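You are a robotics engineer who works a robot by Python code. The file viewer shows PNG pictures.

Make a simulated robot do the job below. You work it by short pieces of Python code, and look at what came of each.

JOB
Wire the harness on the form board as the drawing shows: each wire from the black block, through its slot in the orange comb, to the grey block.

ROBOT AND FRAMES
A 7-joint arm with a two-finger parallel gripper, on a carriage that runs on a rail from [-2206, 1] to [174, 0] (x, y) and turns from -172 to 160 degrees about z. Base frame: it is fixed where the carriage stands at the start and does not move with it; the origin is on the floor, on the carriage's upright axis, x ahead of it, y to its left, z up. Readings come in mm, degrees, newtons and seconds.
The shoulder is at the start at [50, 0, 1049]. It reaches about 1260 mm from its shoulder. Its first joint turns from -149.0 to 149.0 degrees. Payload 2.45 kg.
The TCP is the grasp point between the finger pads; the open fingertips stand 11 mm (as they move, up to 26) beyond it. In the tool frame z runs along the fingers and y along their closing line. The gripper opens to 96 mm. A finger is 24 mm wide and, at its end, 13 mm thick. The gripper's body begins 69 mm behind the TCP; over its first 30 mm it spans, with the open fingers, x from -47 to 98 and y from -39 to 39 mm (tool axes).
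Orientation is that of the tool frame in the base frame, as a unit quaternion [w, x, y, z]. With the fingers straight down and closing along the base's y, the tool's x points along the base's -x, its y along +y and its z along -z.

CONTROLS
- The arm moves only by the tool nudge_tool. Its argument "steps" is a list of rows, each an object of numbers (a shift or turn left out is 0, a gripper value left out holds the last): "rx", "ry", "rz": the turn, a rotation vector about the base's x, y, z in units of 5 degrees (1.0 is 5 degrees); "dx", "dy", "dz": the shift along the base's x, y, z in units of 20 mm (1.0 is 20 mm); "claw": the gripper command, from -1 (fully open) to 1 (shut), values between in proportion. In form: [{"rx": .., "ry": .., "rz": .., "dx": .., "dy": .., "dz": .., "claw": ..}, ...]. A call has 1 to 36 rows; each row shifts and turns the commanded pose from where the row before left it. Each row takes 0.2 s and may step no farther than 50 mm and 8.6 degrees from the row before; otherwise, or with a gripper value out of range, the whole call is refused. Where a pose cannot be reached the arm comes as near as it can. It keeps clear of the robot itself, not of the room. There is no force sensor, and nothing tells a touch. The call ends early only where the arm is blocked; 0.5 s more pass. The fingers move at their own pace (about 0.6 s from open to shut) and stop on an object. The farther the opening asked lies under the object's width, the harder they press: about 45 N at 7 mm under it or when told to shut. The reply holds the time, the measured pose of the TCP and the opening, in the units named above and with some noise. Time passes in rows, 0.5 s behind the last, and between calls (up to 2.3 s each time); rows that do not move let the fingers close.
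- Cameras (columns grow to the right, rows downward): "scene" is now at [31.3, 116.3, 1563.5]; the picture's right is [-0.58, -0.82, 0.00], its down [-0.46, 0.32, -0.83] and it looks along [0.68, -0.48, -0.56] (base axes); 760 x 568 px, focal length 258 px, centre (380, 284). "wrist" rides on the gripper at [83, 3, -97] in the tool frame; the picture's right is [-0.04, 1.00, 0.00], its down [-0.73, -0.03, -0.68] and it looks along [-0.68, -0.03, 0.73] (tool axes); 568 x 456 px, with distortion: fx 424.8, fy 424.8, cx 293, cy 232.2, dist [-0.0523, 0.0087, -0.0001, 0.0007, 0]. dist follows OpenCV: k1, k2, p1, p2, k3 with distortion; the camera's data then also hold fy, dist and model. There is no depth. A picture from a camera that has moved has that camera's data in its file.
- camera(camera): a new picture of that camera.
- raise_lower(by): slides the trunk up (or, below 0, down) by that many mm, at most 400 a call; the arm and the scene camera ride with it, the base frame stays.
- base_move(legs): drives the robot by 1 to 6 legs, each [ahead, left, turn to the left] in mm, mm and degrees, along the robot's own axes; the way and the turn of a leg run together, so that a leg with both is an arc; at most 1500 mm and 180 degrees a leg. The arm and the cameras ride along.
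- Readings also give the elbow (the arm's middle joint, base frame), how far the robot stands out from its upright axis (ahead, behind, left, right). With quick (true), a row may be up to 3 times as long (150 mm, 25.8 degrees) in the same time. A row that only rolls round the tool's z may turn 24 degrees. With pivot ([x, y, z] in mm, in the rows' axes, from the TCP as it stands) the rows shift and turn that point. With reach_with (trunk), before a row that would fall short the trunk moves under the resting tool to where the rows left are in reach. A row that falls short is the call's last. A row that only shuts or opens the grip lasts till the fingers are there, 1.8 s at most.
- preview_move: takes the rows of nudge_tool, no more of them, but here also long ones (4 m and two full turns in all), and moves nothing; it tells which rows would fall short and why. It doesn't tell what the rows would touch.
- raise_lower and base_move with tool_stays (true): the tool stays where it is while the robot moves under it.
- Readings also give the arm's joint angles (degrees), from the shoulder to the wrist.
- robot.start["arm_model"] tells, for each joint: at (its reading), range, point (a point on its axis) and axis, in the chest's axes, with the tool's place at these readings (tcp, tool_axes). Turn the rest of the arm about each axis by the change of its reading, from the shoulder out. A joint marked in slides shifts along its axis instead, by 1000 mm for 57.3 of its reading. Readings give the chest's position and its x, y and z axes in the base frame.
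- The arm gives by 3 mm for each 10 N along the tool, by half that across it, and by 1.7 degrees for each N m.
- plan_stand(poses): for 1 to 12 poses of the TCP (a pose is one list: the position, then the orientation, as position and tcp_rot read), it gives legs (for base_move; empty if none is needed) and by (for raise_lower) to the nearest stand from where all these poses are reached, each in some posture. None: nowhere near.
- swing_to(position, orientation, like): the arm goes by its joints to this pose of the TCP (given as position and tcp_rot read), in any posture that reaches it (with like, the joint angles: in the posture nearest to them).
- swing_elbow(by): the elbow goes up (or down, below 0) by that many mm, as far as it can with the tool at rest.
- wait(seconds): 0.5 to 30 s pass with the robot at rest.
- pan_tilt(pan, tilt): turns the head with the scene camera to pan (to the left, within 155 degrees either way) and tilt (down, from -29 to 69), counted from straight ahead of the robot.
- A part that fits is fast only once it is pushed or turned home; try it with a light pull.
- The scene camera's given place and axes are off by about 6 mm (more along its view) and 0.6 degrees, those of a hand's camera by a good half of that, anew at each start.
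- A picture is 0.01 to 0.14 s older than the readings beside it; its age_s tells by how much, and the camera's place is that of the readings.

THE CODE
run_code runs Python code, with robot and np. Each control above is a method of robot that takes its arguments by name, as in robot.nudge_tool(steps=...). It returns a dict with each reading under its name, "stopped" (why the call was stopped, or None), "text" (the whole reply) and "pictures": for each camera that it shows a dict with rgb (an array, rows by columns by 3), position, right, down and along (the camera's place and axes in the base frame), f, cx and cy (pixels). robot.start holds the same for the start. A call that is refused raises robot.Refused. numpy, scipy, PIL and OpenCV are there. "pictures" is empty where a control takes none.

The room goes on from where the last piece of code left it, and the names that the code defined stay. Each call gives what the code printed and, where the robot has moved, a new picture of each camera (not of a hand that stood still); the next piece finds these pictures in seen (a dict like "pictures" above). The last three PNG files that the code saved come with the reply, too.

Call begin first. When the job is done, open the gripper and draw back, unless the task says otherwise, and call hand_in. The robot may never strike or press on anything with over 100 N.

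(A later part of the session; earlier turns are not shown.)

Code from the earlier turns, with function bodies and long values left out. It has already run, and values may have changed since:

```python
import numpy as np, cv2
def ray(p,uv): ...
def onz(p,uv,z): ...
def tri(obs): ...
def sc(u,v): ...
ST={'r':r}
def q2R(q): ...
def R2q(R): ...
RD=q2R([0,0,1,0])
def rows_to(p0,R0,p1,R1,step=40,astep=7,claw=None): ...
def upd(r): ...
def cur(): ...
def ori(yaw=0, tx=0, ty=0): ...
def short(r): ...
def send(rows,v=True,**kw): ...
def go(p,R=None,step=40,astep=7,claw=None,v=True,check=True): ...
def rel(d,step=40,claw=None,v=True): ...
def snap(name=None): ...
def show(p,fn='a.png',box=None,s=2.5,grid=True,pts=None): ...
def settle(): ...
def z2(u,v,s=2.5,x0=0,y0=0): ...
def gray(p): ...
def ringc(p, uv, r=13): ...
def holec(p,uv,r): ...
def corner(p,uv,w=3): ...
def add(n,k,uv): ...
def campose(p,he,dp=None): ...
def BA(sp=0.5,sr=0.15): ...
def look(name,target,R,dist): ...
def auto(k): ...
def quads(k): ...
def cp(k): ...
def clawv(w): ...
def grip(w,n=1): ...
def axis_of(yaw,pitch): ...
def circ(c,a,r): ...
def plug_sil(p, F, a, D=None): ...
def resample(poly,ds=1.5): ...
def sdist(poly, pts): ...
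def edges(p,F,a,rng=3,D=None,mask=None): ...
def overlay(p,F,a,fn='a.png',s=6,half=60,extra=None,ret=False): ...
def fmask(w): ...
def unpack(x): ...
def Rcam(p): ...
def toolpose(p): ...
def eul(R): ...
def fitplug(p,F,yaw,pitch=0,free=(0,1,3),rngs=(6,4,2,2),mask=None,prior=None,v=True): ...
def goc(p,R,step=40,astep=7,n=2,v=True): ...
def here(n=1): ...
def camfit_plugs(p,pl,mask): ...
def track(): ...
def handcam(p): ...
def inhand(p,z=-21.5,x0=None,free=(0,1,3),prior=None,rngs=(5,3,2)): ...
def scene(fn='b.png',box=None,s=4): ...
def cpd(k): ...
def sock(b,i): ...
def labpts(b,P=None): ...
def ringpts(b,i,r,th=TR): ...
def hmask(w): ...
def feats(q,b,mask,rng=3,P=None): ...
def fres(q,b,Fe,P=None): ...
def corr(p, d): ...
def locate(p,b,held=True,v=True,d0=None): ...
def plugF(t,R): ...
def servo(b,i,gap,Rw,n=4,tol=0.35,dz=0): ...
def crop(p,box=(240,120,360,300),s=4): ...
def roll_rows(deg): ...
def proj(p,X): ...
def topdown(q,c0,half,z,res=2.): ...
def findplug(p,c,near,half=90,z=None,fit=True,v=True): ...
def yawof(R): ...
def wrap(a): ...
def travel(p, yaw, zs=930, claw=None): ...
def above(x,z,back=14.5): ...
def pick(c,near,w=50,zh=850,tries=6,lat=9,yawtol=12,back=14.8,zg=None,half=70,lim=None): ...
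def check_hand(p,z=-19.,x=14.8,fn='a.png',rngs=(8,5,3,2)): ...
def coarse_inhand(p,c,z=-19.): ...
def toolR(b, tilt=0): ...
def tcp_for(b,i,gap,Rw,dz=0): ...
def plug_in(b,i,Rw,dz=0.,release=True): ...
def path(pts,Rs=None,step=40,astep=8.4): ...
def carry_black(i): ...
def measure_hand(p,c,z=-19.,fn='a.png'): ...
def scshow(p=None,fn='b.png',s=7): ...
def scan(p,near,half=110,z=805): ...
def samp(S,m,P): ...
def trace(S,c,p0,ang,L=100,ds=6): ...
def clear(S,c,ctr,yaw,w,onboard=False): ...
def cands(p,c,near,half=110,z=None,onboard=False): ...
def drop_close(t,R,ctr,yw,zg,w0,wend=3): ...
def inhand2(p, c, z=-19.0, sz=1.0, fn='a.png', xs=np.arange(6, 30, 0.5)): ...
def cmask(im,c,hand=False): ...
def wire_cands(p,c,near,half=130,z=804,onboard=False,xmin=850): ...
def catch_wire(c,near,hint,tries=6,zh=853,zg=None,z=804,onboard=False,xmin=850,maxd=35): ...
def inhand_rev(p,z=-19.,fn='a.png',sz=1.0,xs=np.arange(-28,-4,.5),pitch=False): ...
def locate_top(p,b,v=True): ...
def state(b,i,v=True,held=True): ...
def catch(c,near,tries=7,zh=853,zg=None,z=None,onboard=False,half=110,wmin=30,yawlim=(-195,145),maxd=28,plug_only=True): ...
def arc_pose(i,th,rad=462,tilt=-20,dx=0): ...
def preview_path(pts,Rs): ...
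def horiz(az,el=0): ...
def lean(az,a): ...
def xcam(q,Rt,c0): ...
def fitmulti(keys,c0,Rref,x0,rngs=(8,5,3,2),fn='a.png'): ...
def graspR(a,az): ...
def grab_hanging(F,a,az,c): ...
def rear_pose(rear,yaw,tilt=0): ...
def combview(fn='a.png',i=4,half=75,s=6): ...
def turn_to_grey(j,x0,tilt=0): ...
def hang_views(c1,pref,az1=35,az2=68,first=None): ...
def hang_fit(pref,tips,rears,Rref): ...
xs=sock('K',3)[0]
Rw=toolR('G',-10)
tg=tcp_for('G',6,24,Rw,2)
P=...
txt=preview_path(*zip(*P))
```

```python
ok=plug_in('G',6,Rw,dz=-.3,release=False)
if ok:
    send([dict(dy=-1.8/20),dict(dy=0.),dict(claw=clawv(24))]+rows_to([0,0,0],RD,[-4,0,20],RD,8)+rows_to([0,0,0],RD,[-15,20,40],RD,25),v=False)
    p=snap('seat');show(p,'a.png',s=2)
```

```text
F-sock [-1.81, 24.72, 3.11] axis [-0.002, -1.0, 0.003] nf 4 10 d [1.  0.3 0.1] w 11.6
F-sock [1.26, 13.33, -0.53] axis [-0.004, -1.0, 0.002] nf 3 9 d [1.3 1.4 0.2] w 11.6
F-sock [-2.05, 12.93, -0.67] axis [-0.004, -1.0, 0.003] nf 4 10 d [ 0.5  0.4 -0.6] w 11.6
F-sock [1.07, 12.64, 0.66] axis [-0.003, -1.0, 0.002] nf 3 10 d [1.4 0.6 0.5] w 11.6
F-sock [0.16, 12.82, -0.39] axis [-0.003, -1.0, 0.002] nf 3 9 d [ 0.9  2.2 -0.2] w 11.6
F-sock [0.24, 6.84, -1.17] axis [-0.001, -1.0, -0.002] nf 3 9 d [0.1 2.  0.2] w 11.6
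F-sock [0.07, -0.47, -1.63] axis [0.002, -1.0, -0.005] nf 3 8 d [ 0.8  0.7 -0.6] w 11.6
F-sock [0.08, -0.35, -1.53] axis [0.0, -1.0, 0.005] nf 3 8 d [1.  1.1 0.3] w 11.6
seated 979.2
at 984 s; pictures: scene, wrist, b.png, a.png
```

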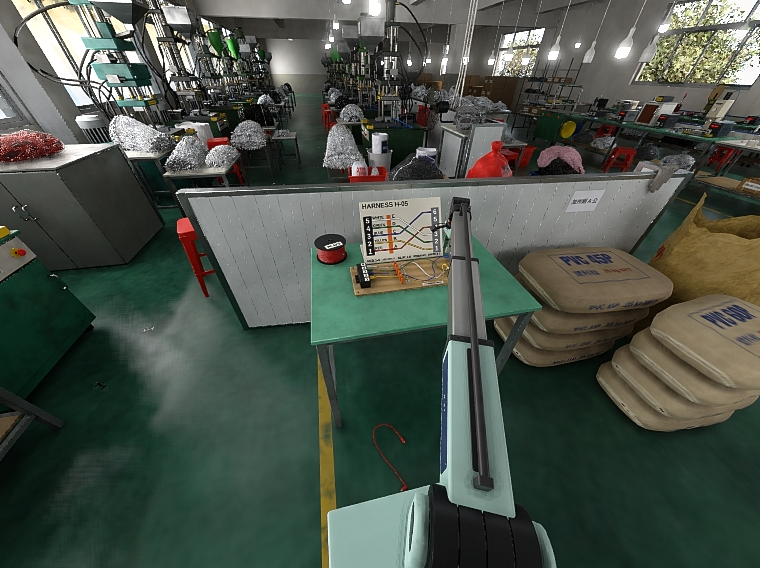

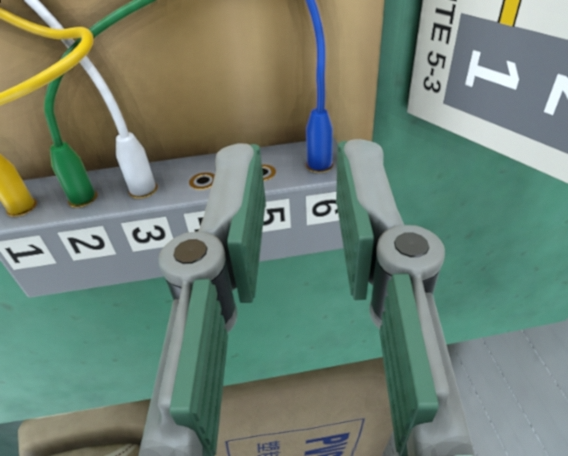

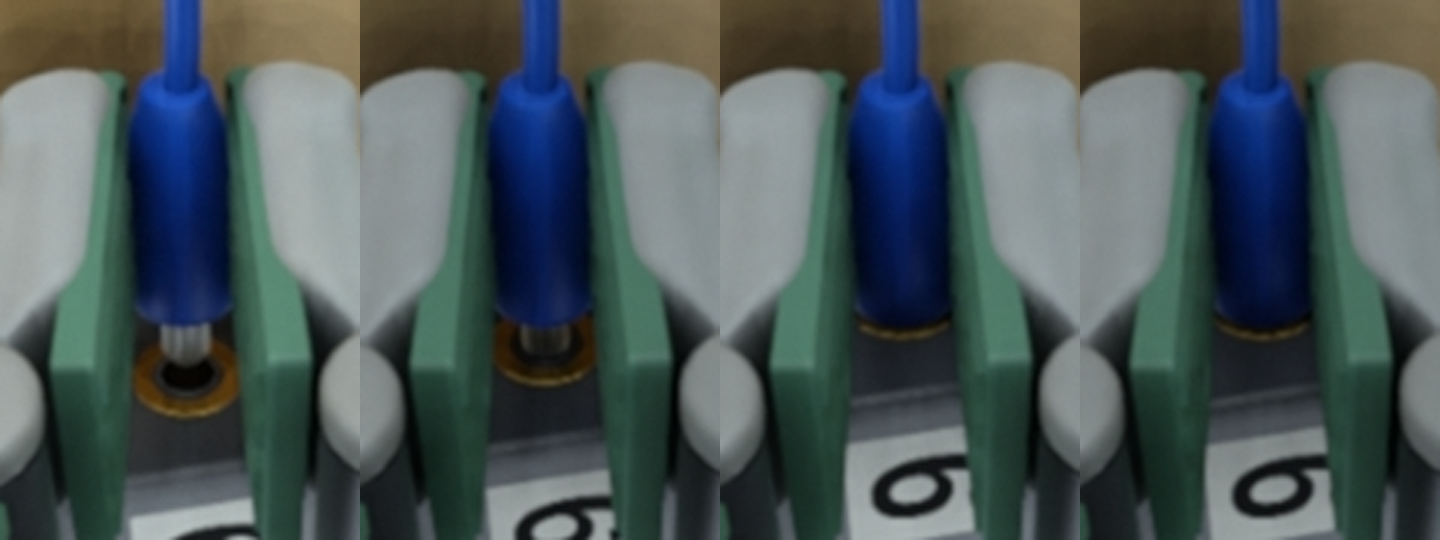

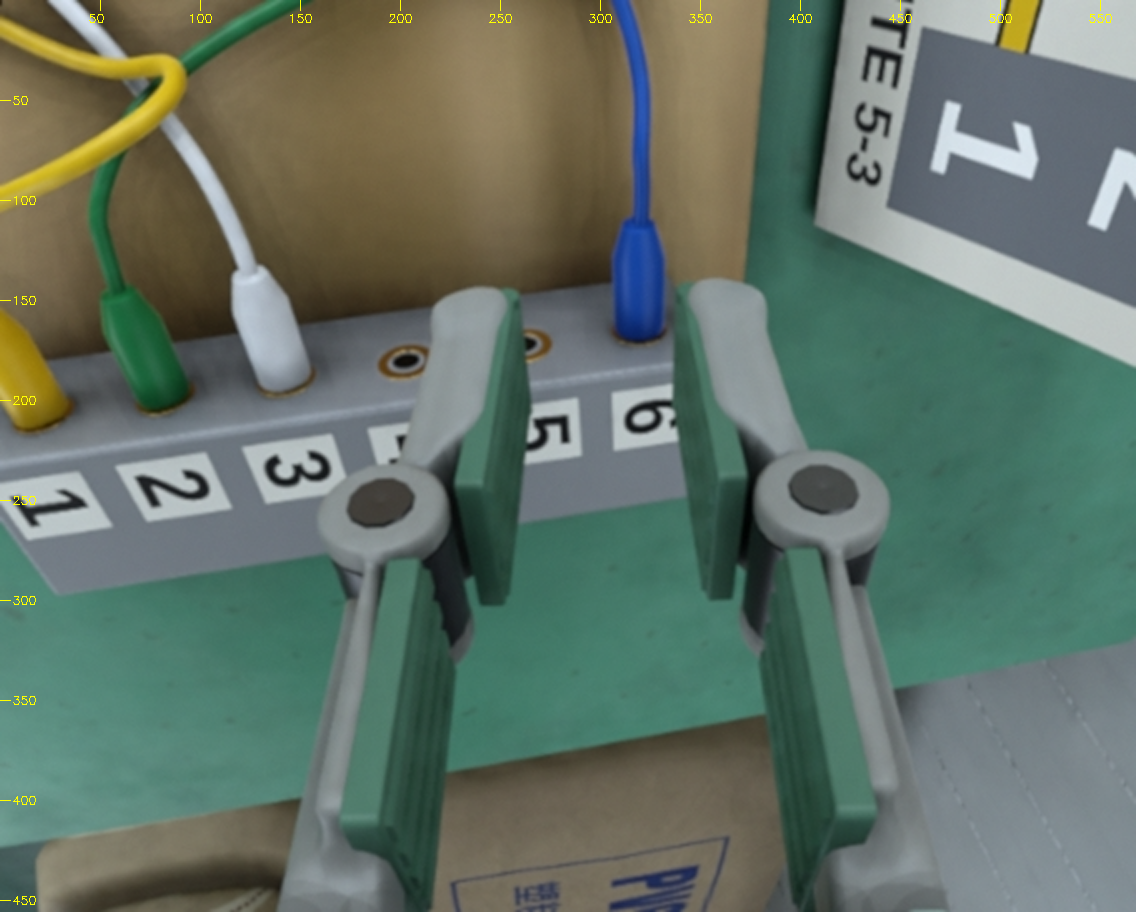

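```python
P=[([1080,-370,990],ori(-90)),([720,-330,1000],ori(-90)),([690,-150,900],ori(-110)),([690,-100,800],ori(-130))]
txt=preview_path(*zip(*P));print(txt)
if 'every row' in txt:
    path(*zip(*P),step=40)
    r=upd(robot.raise_lower(by=-400));short(r)
    send([dict(claw=-1.0)])
    P=[([740,-40,170],ori(-140))]
    txt=preview_path(*zip(*P));print(txt)
    if 'every row' in txt: path(*zip(*P),step=35)
    p=snap('r1');show(p,'a.png',s=2);print(findplug(p,'red',[710,-100],z=7))
```

```text
every row is in reach
pos [690.4, -100.5, 802.1] q [-0.003, 0.906, 0.423, 0.001] w 23.8 j [12.2, 86.7, 0.6, 0.6, 0.2, -86.8, 117.8] stopped None
pos [691.2, -99.9, 402.9] q [-0.003, 0.906, 0.424, 0.001] w 23.8 j [12.2, 86.1, 0.6, 0.6, 0.3, -86.2, 117.7] stopped None
pos [691.2, -99.9, 402.4] q [-0.003, 0.906, 0.424, 0.001] w 96.3 j [12.2, 86.1, 0.6, 0.6, 0.3, -86.2, 117.7] stopped None
every row is in reach
pos [738.0, -39.2, 169.3] q [0.002, 0.94, 0.341, 0.0] w 96.3 j [4.3, 62.9, 3.5, 3.5, -0.2, -62.8, 135.9] stopped None
plug [692.14, -103.0, 7.0, -151.83, 0.0] n 60 11 rms 1.17
[ 692.1 -103.     7.  -151.8    0. ]
at 1003 s; pictures: scene, wrist, a.png
```

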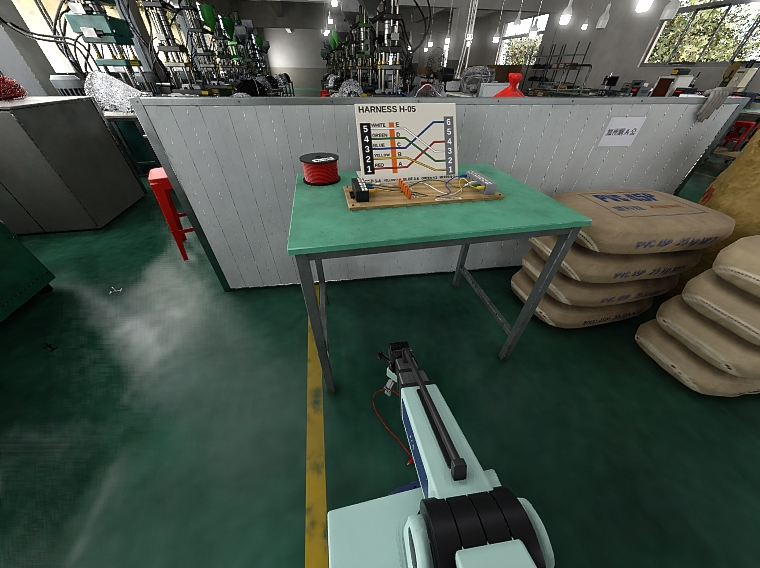

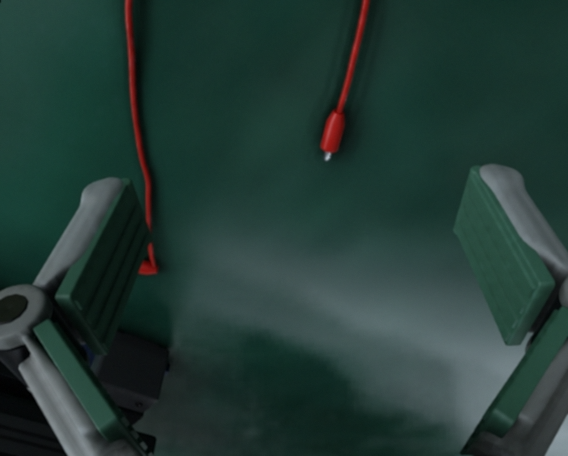

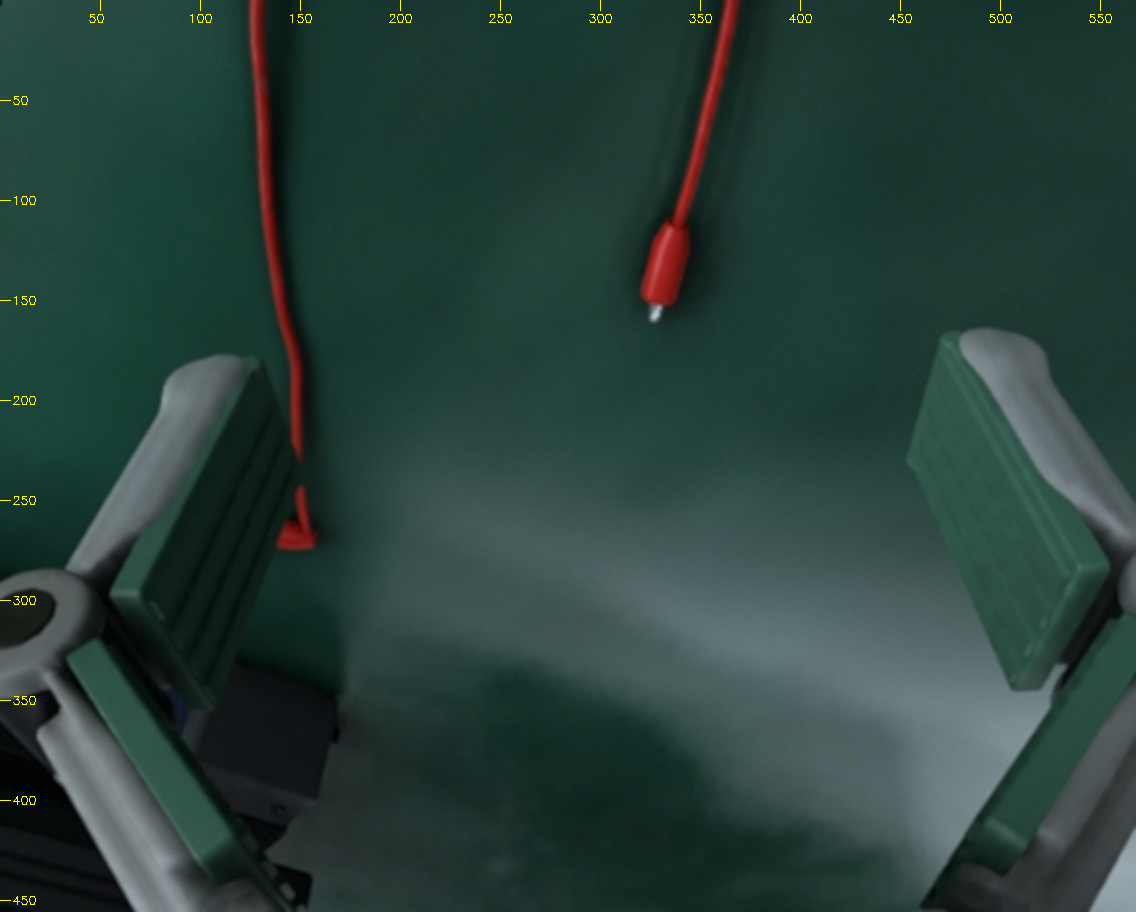

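```python
p=catch('red',[700,-98],zh=53,zg=26.3,z=7,onboard=True)
if p is not None:
    print(toolpose(p)[0],ST['r']['position'])
    g=inhand2(p,'red',-19,xs=np.arange(8,24,.5));print(g)
```

```text
1002.4 [ 692.  -103.4    7.  -150.4    0. ] [(0, 56), (28, 56), (34, 56), (40, 56), (46, 56), (52, 56)]
1007.7 [ 690.3 -101.6    7.  -152.     0. ] [(0, 56), (28, 56), (34, 56)]
pos [706.3, -96.2, 26.2] q [0.0, 0.97, 0.242, 0.002] w 11.6 j [11.4, 50.4, 5.2, 5.2, 0.0, -50.3, 140.5] stopped None
[704.4 -96.5  26.2] [706.3, -96.2, 26.2]
coarse 14.5 0.32
plug [14.15, 0.1, -18.86, -0.16, 0.0] n 50 10 rms 1.27
[ 14.2   0.1 -18.9  -0.2   0. ]
at 1011 s; pictures: scene, wrist, a.png
```

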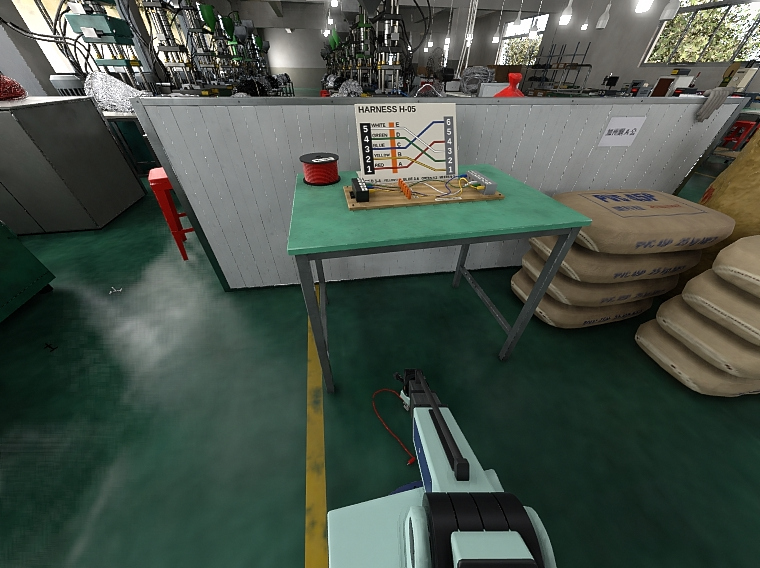

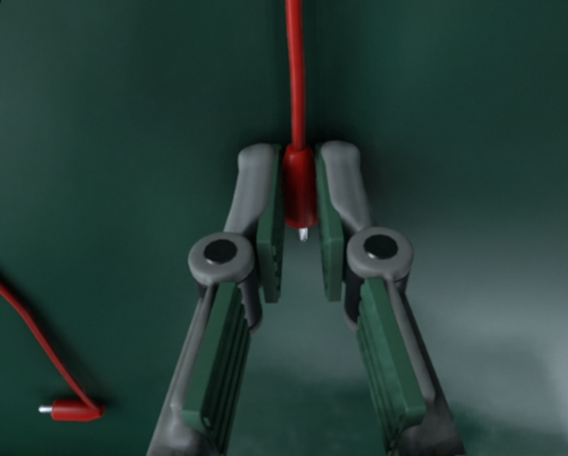

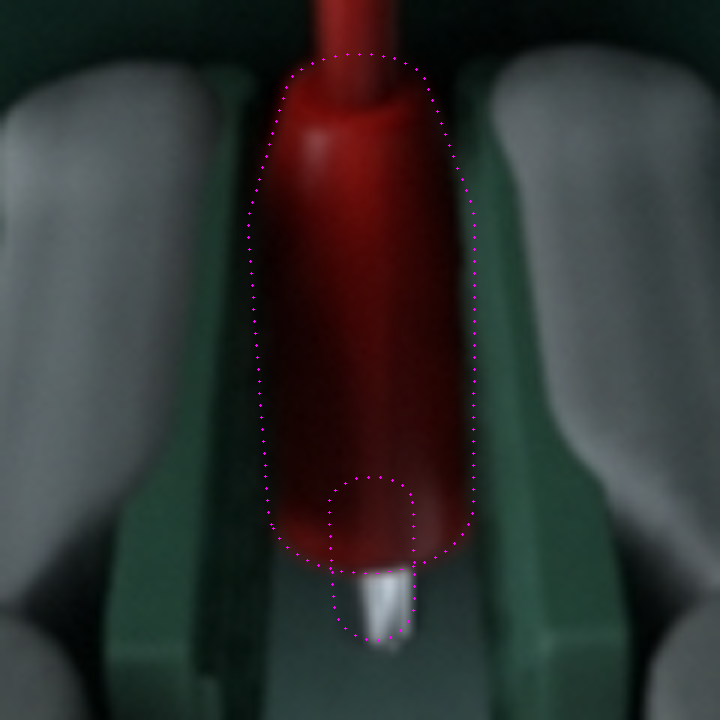

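```python
G=np.array([14.3,0.25,-18.9,0,0])
t,R=cur()
P=[(t+[0,0,25],R),([705,-130,140],ori(-130)),([700,-170,260],ori(-100)),([690,-200,400],ori(-60)),([690,-220,520],ori(-20))]
txt=preview_path(*zip(*P));print(txt)
if 'every row' in txt:
    path(*zip(*P),step=16,astep=6)
    r=upd(robot.raise_lower(by=400));short(r);print(r['chest position'])
sp=robot.camera(camera='scene')['pictures']['scene'];show(sp,'a.png',box=(330,290,540,500),s=5)
```

```text
every row is in reach
pos [688.5, -220.1, 519.3] q [0.004, 0.174, 0.985, 0.003] w 11.6 j [25.5, 99.3, 1.8, 1.8, 0.4, -99.1, -5.4] stopped None
pos [690.0, -220.1, 918.1] q [0.004, 0.174, 0.985, 0.003] w 11.6 j [25.4, 99.7, 1.8, 1.8, 0.4, -99.4, -5.3] stopped None
[172.1, 0.0, 1047.3]
at 1028 s; pictures: scene, wrist, a.png
```

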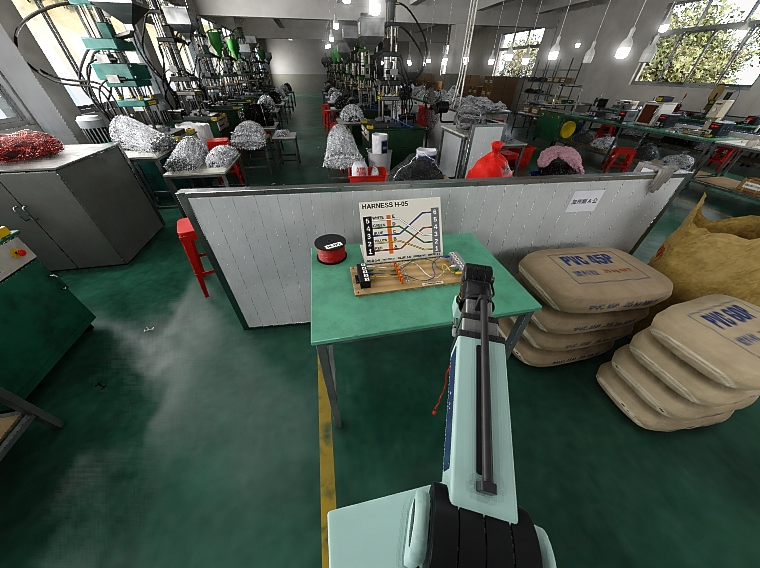

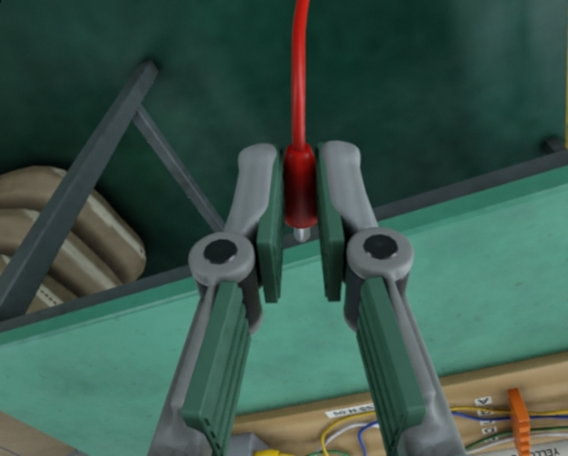

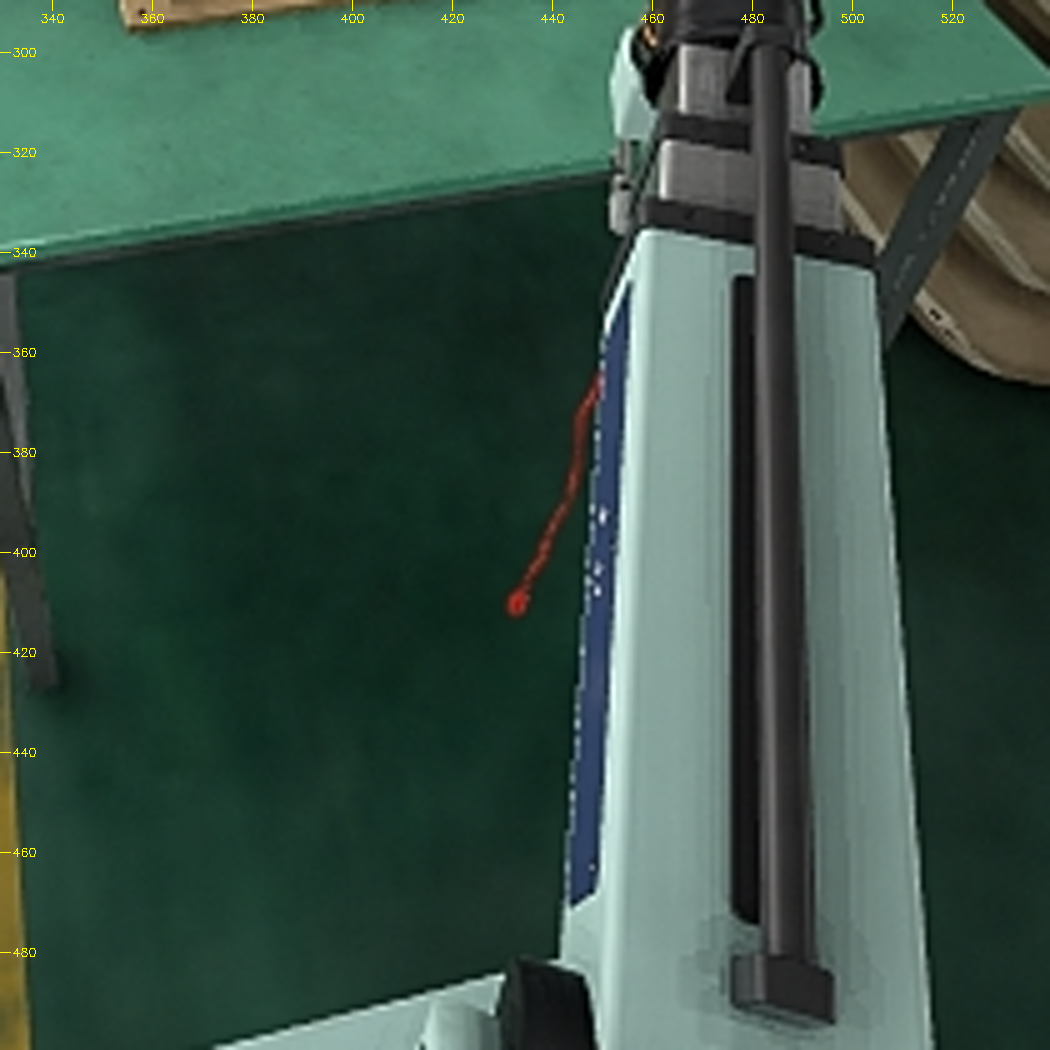

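```python
p=snap('rh');g=inhand2(p,'red',-18.9,xs=np.arange(8,24,.5),fn=None)
Rw=toolR('K');tg=tcp_for('K',1,24,Rw,2)
P=[([760,-130,930],ori(10)),([930,-80,930],ori(40)),([tg[0]-30,-58,925],Rw),([tg[0],tg[1]-8,890],Rw),(tg,Rw)]
txt=preview_path(*zip(*P));print(txt)
if 'every row' in txt: path(*zip(*P),step=16,astep=6)
p=snap('rk');show(p,'a.png',s=2)
g=inhand2(p,'red',-18.9,xs=np.arange(10,20,.5),fn='b.png');state('K',1);
```

```text
coarse 14.5 0.31
plug [13.45, 0.2, -17.56, -0.62, 0.0] n 56 16 rms 1.50
every row is in reach
pos [1082.0, -31.9, 858.3] q [0.001, 0.708, -0.706, 0.004] w 11.6 j [2.1, 91.9, 11.5, 11.5, -0.4, -91.6, -92.2] stopped None
coarse 15.0 0.48
plug [14.92, 0.16, -19.25, -0.21, 0.0] n 54 13 rms 1.55
F-sock [-0.93, -23.15, 1.88] axis [-0.001, 1.0, -0.007] nf 4 10 d [-0.4 -0.  -0.7] w 11.6
at 1038 s; pictures: scene, wrist, a.png, b.png
```

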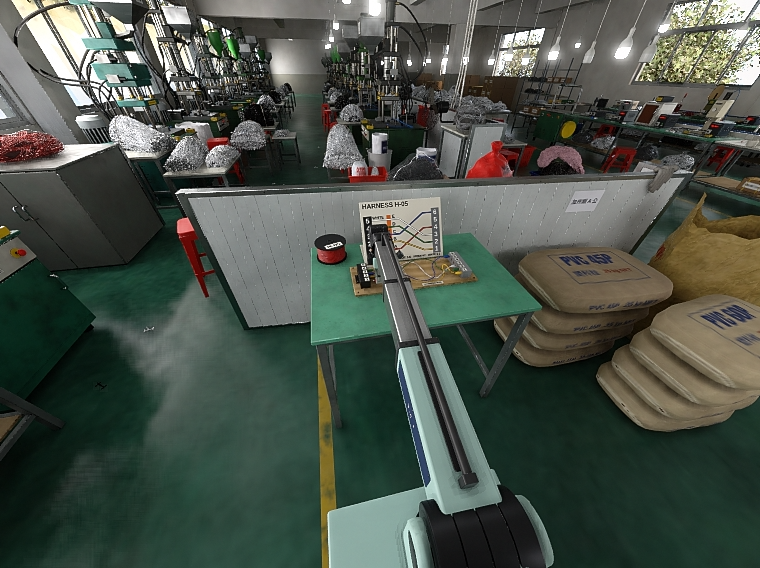

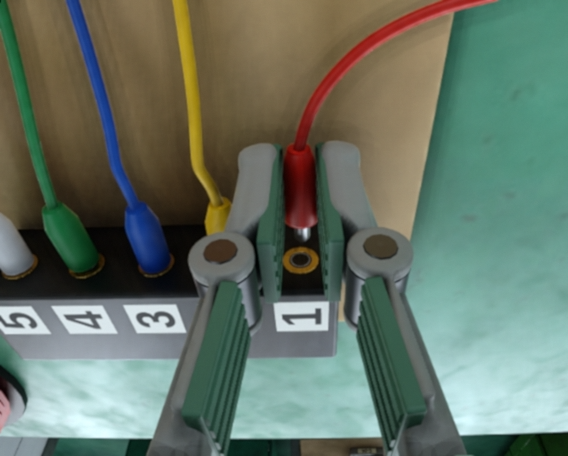

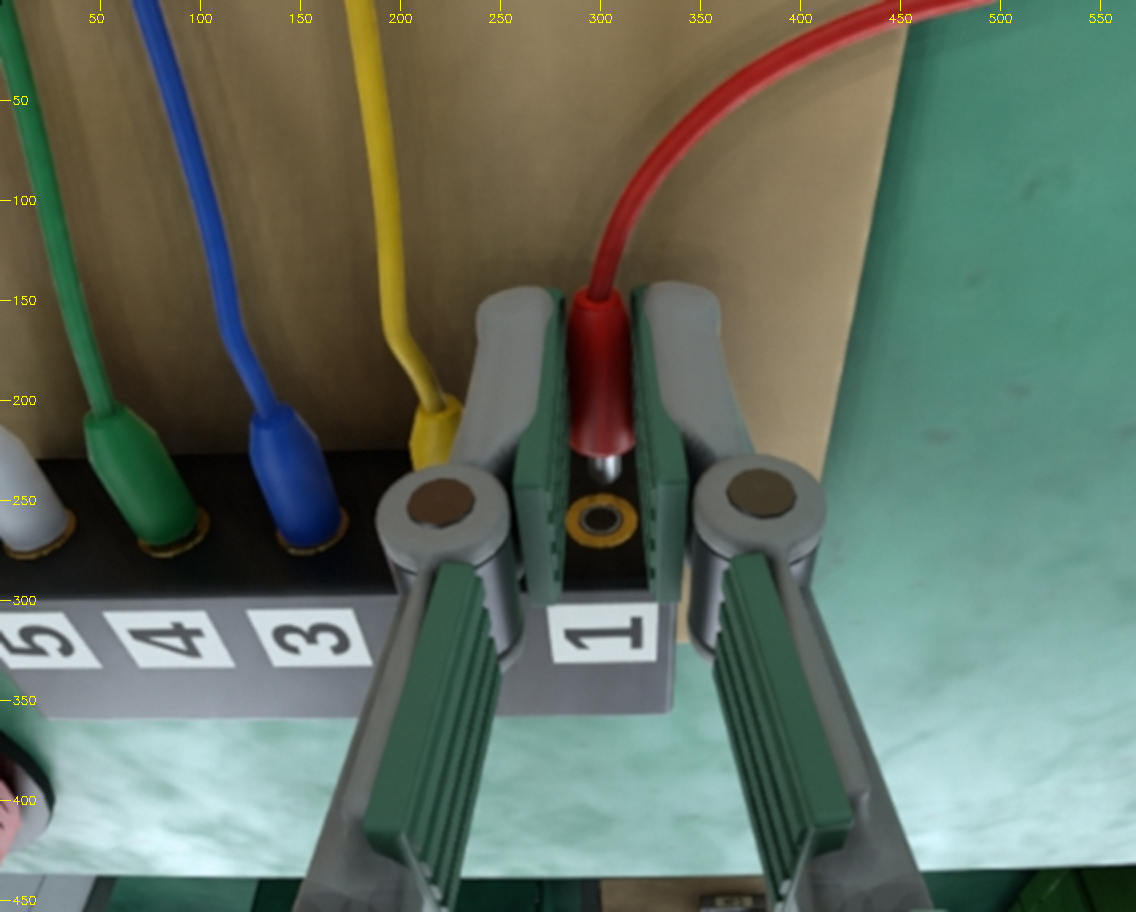

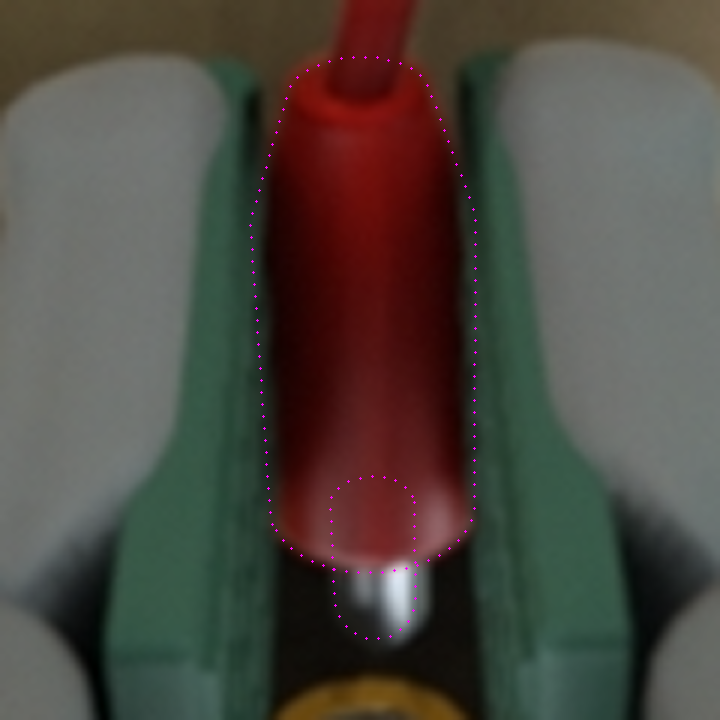

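```python
G=np.array([14.5,0.35,-18.9,0,0]);Rw=toolR('K')
ok=plug_in('K',1,Rw,dz=-.5)
```

```text
F-sock [-1.06, -22.93, 1.9] axis [-0.001, 1.0, -0.008] nf 3 10 d [-0.4  0.  -0.7] w 11.6
F-sock [-0.28, -13.48, -0.77] axis [-0.001, 1.0, 0.002] nf 4 9 d [-1.2 -0.6  0.1] w 11.6
F-sock [-0.28, -8.13, -0.29] axis [-0.003, 1.0, -0.002] nf 3 9 d [-0.4 -0.7 -0.9] w 11.6
F-sock [-0.11, -0.83, -0.31] axis [-0.002, 1.0, -0.008] nf 3 9 d [-0.5 -0.4 -0.2] w 11.6
F-sock [-0.14, -0.97, -0.26] axis [-0.004, 1.0, -0.003] nf 3 9 d [-0.3  0.5 -0.2] w 11.6
seated 1044.0
at 1044 s; pictures: scene, wrist, b.png
```

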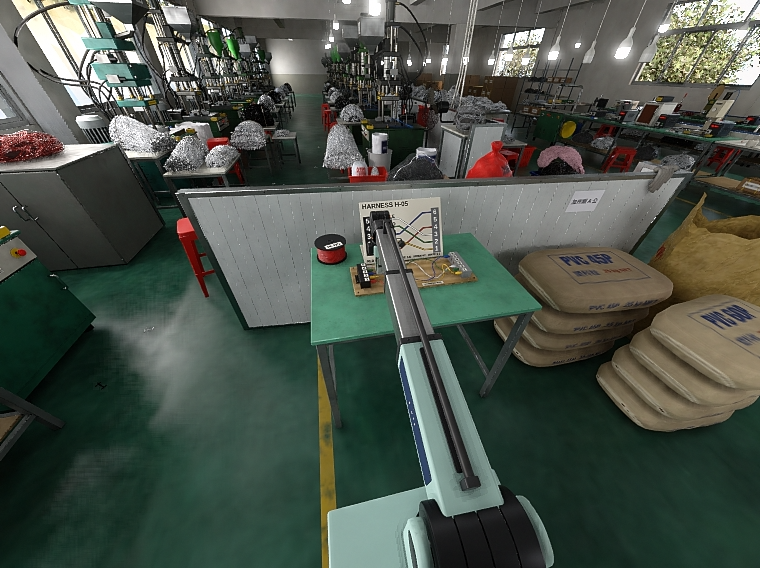

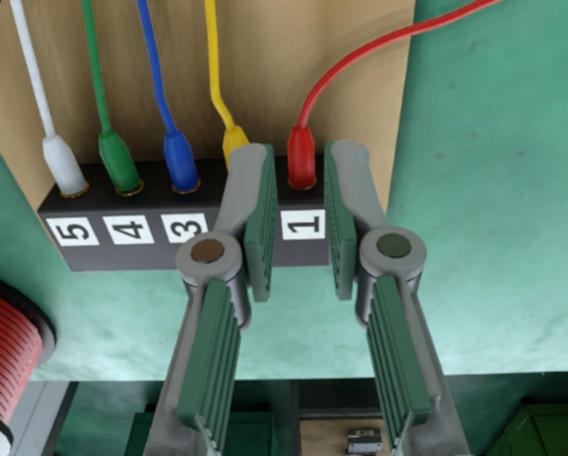

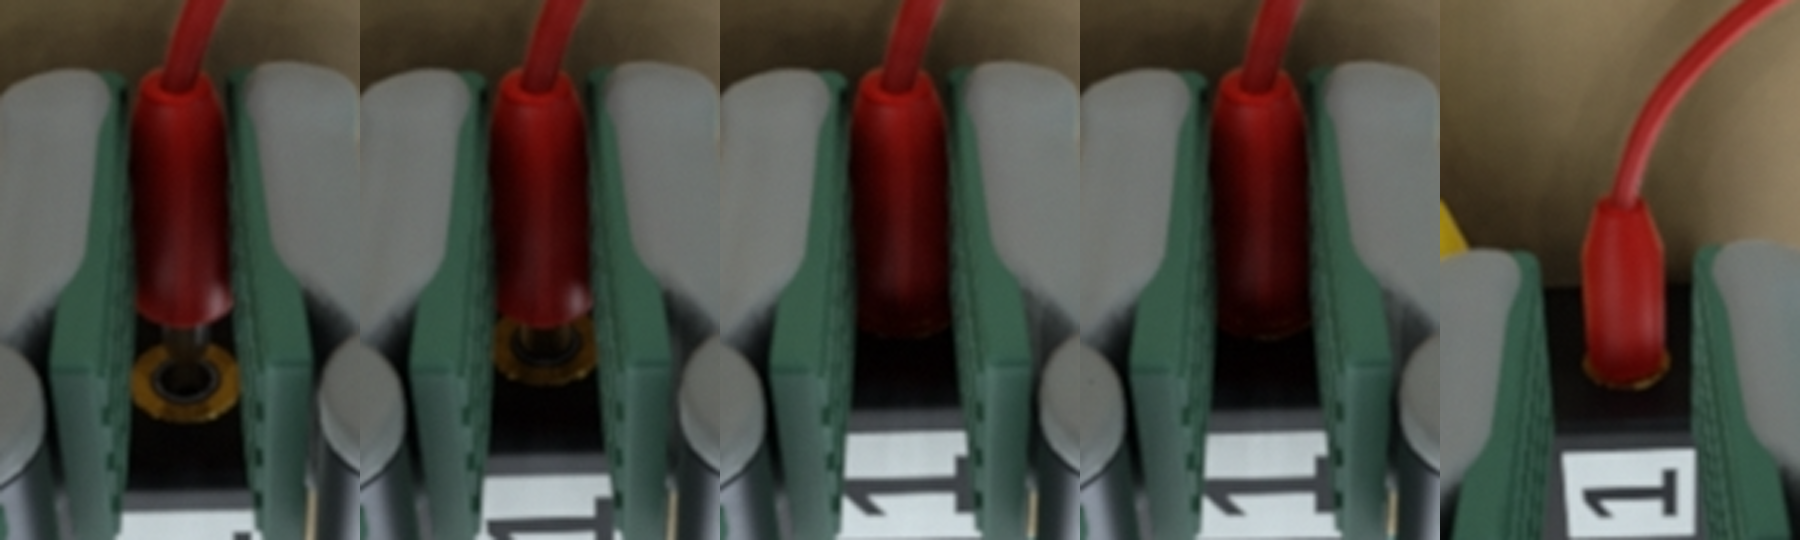

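```python
P=[([1060,-100,960],ori(45)),([1000,-330,970],ori(-60)),([830,-330,960],ori(-130))]
txt=preview_path(*zip(*P));print(txt)
if 'every row' in txt: path(*zip(*P),step=40)
sp=robot.camera(camera='scene')['pictures']['scene'];show(sp,'a.png',box=(340,250,480,400),s=7)
```

```text
every row is in reach
pos [830.6, -330.5, 961.0] q [-0.004, 0.907, 0.422, 0.002] w 16.0 j [28.6, 100.7, 7.0, 7.0, 0.3, -100.9, 101.6] stopped None
at 1050 s; pictures: scene, wrist, a.png
```

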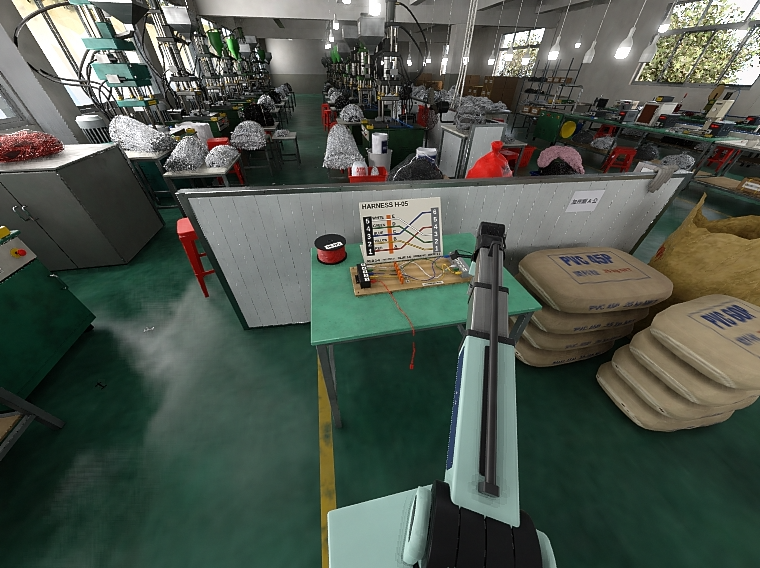

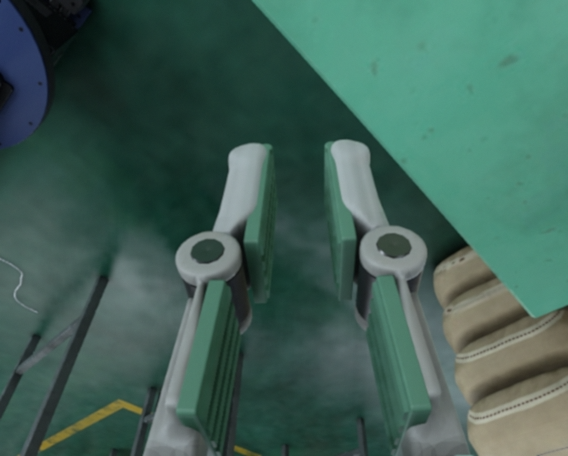

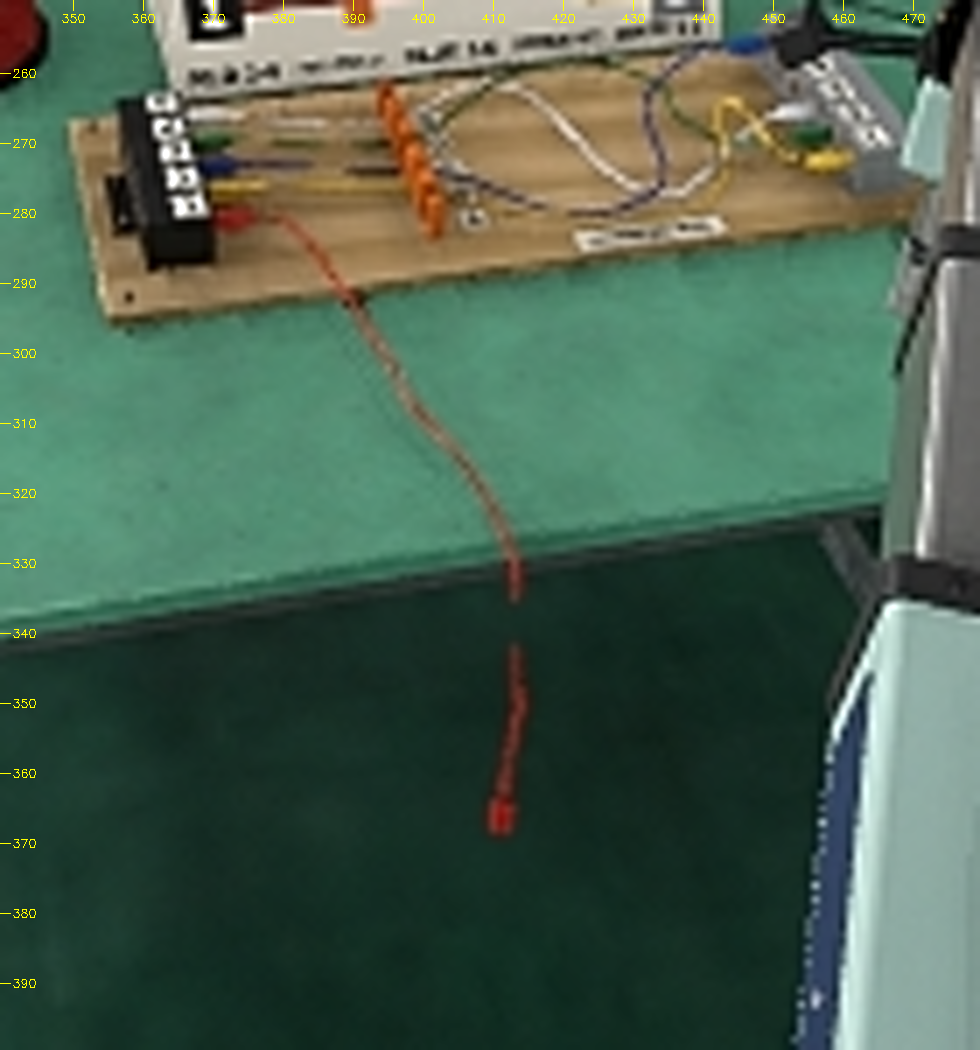

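```python
first=[([790,-310,950],ori(-140)),([745,-260,850],lean(40,45)),([725,-205,730],lean(40,90))]
Ra=hang_views(np.array([775,-120,620.]),'hr',az1=42,az2=72,first=first)
```

```text
every row is in reach
pos [723.4, -204.0, 729.9] q [-0.241, 0.665, 0.24, 0.665] w 16.0 j [45.7, 56.5, 3.3, 3.3, 92.6, -86.1, 56.5] stopped None
at 1060 s; pictures: scene, wrist, b.png
```

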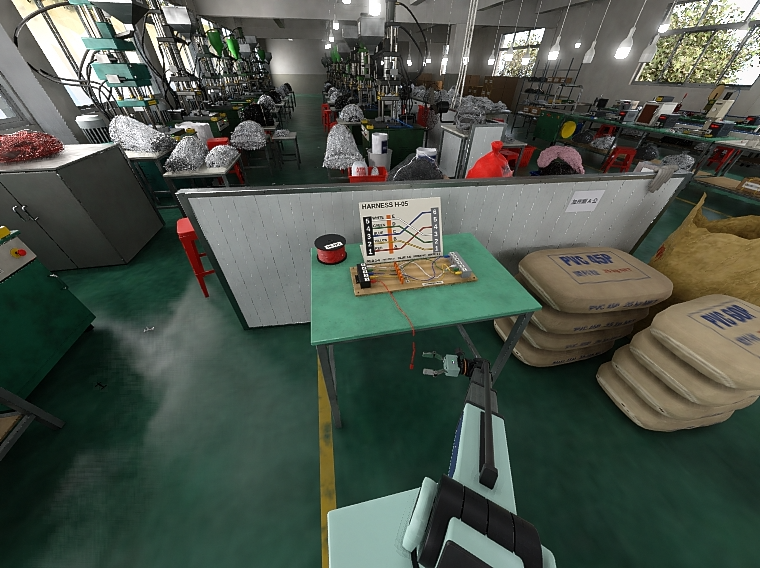

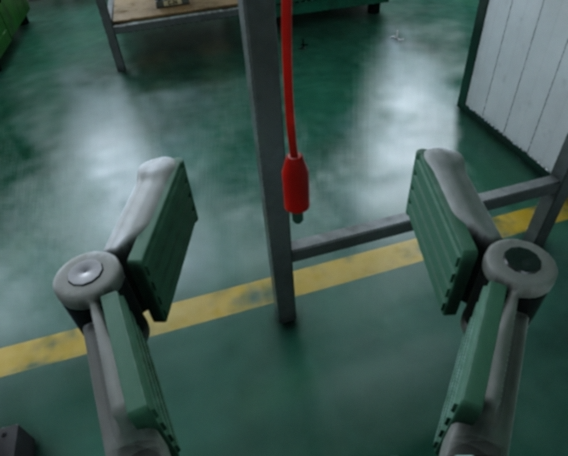

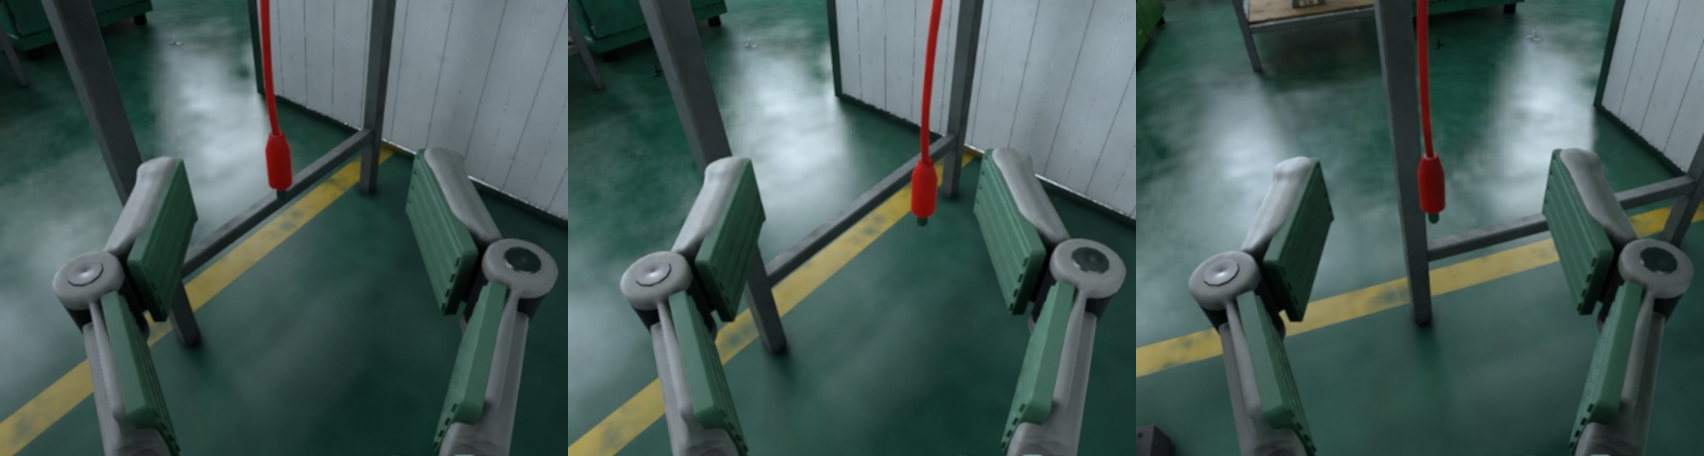

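```python
F,a=hang_fit('hr',[(282,198),(353.5,224),(298,221.5)],[(277,135),(357,162),(293.5,158)],Ra)
```

```text
(array([ 784.3, -120.1,  566. ]), [array([-0.4,  0.6]), array([0.4, 0. ]), array([ 0.2, -0.6])]) (array([ 783.8, -120.1,  602.5]), [array([-1. ,  0.3]), array([0.9, 1.1]), array([ 0.6, -1.3])])
[10.14, -0.14, -2.0, 1.02, 0.67, -0.05, -0.04, 0.74, -0.0, -0.38, -0.01, 0.05, 1.13, -0.6] rms 0.75
[ 785.5 -118.6  574.1] [0.003, -0.021, -1.0]
at 1060 s; pictures: a.png
```

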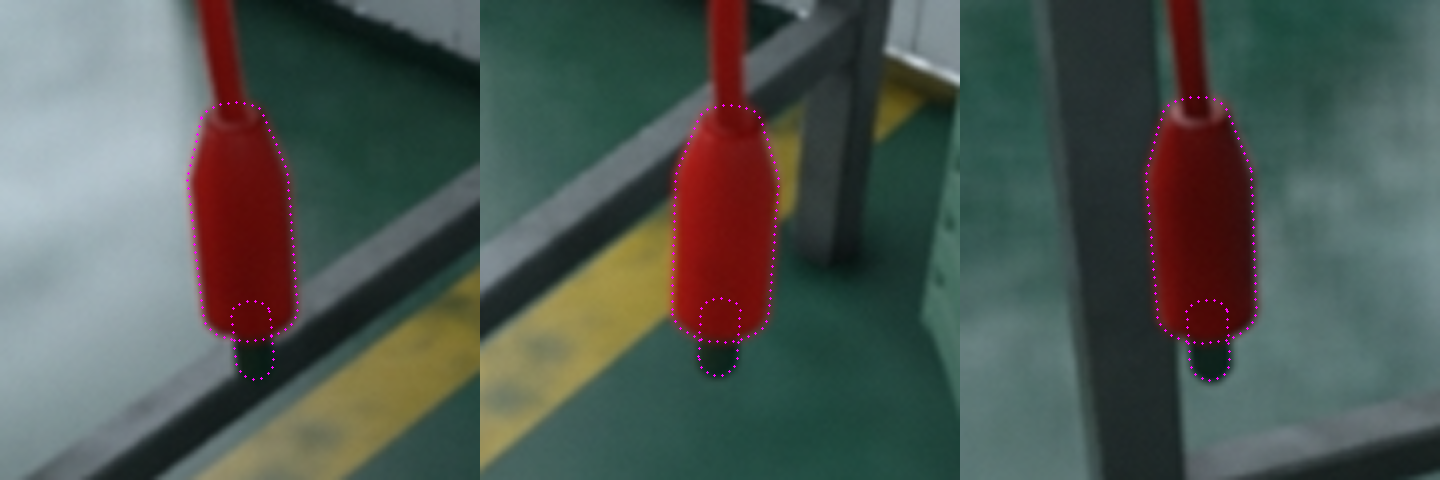

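```python
g=grab_hanging(F,a,50,'red');print(g)
```

```text
every row is in reach
pos [749.8, -160.1, 589.9] q [-0.291, 0.644, 0.308, 0.636] w 69.4 j [40.0, 48.2, 6.3, 6.3, 89.1, -89.2, 47.3] stopped None
expected [ 16.4   0.7 -18.7]
plug [16.05, -0.23, -18.58, -0.67, 0.0] n 120 18 rms 0.81
pos [773.2, -133.6, 588.3] q [-0.29, 0.641, 0.308, 0.641] w 11.7 j [36.0, 48.3, 6.4, 6.4, 92.2, -86.7, 47.1] stopped None
coarse 15.5 0.68
plug [14.91, 0.19, -17.95, 0.19, 0.0] n 40 19 rms 1.29
[ 14.9   0.2 -17.9   0.2   0. ]
at 1067 s; pictures: scene, wrist, c.png, a.png
```

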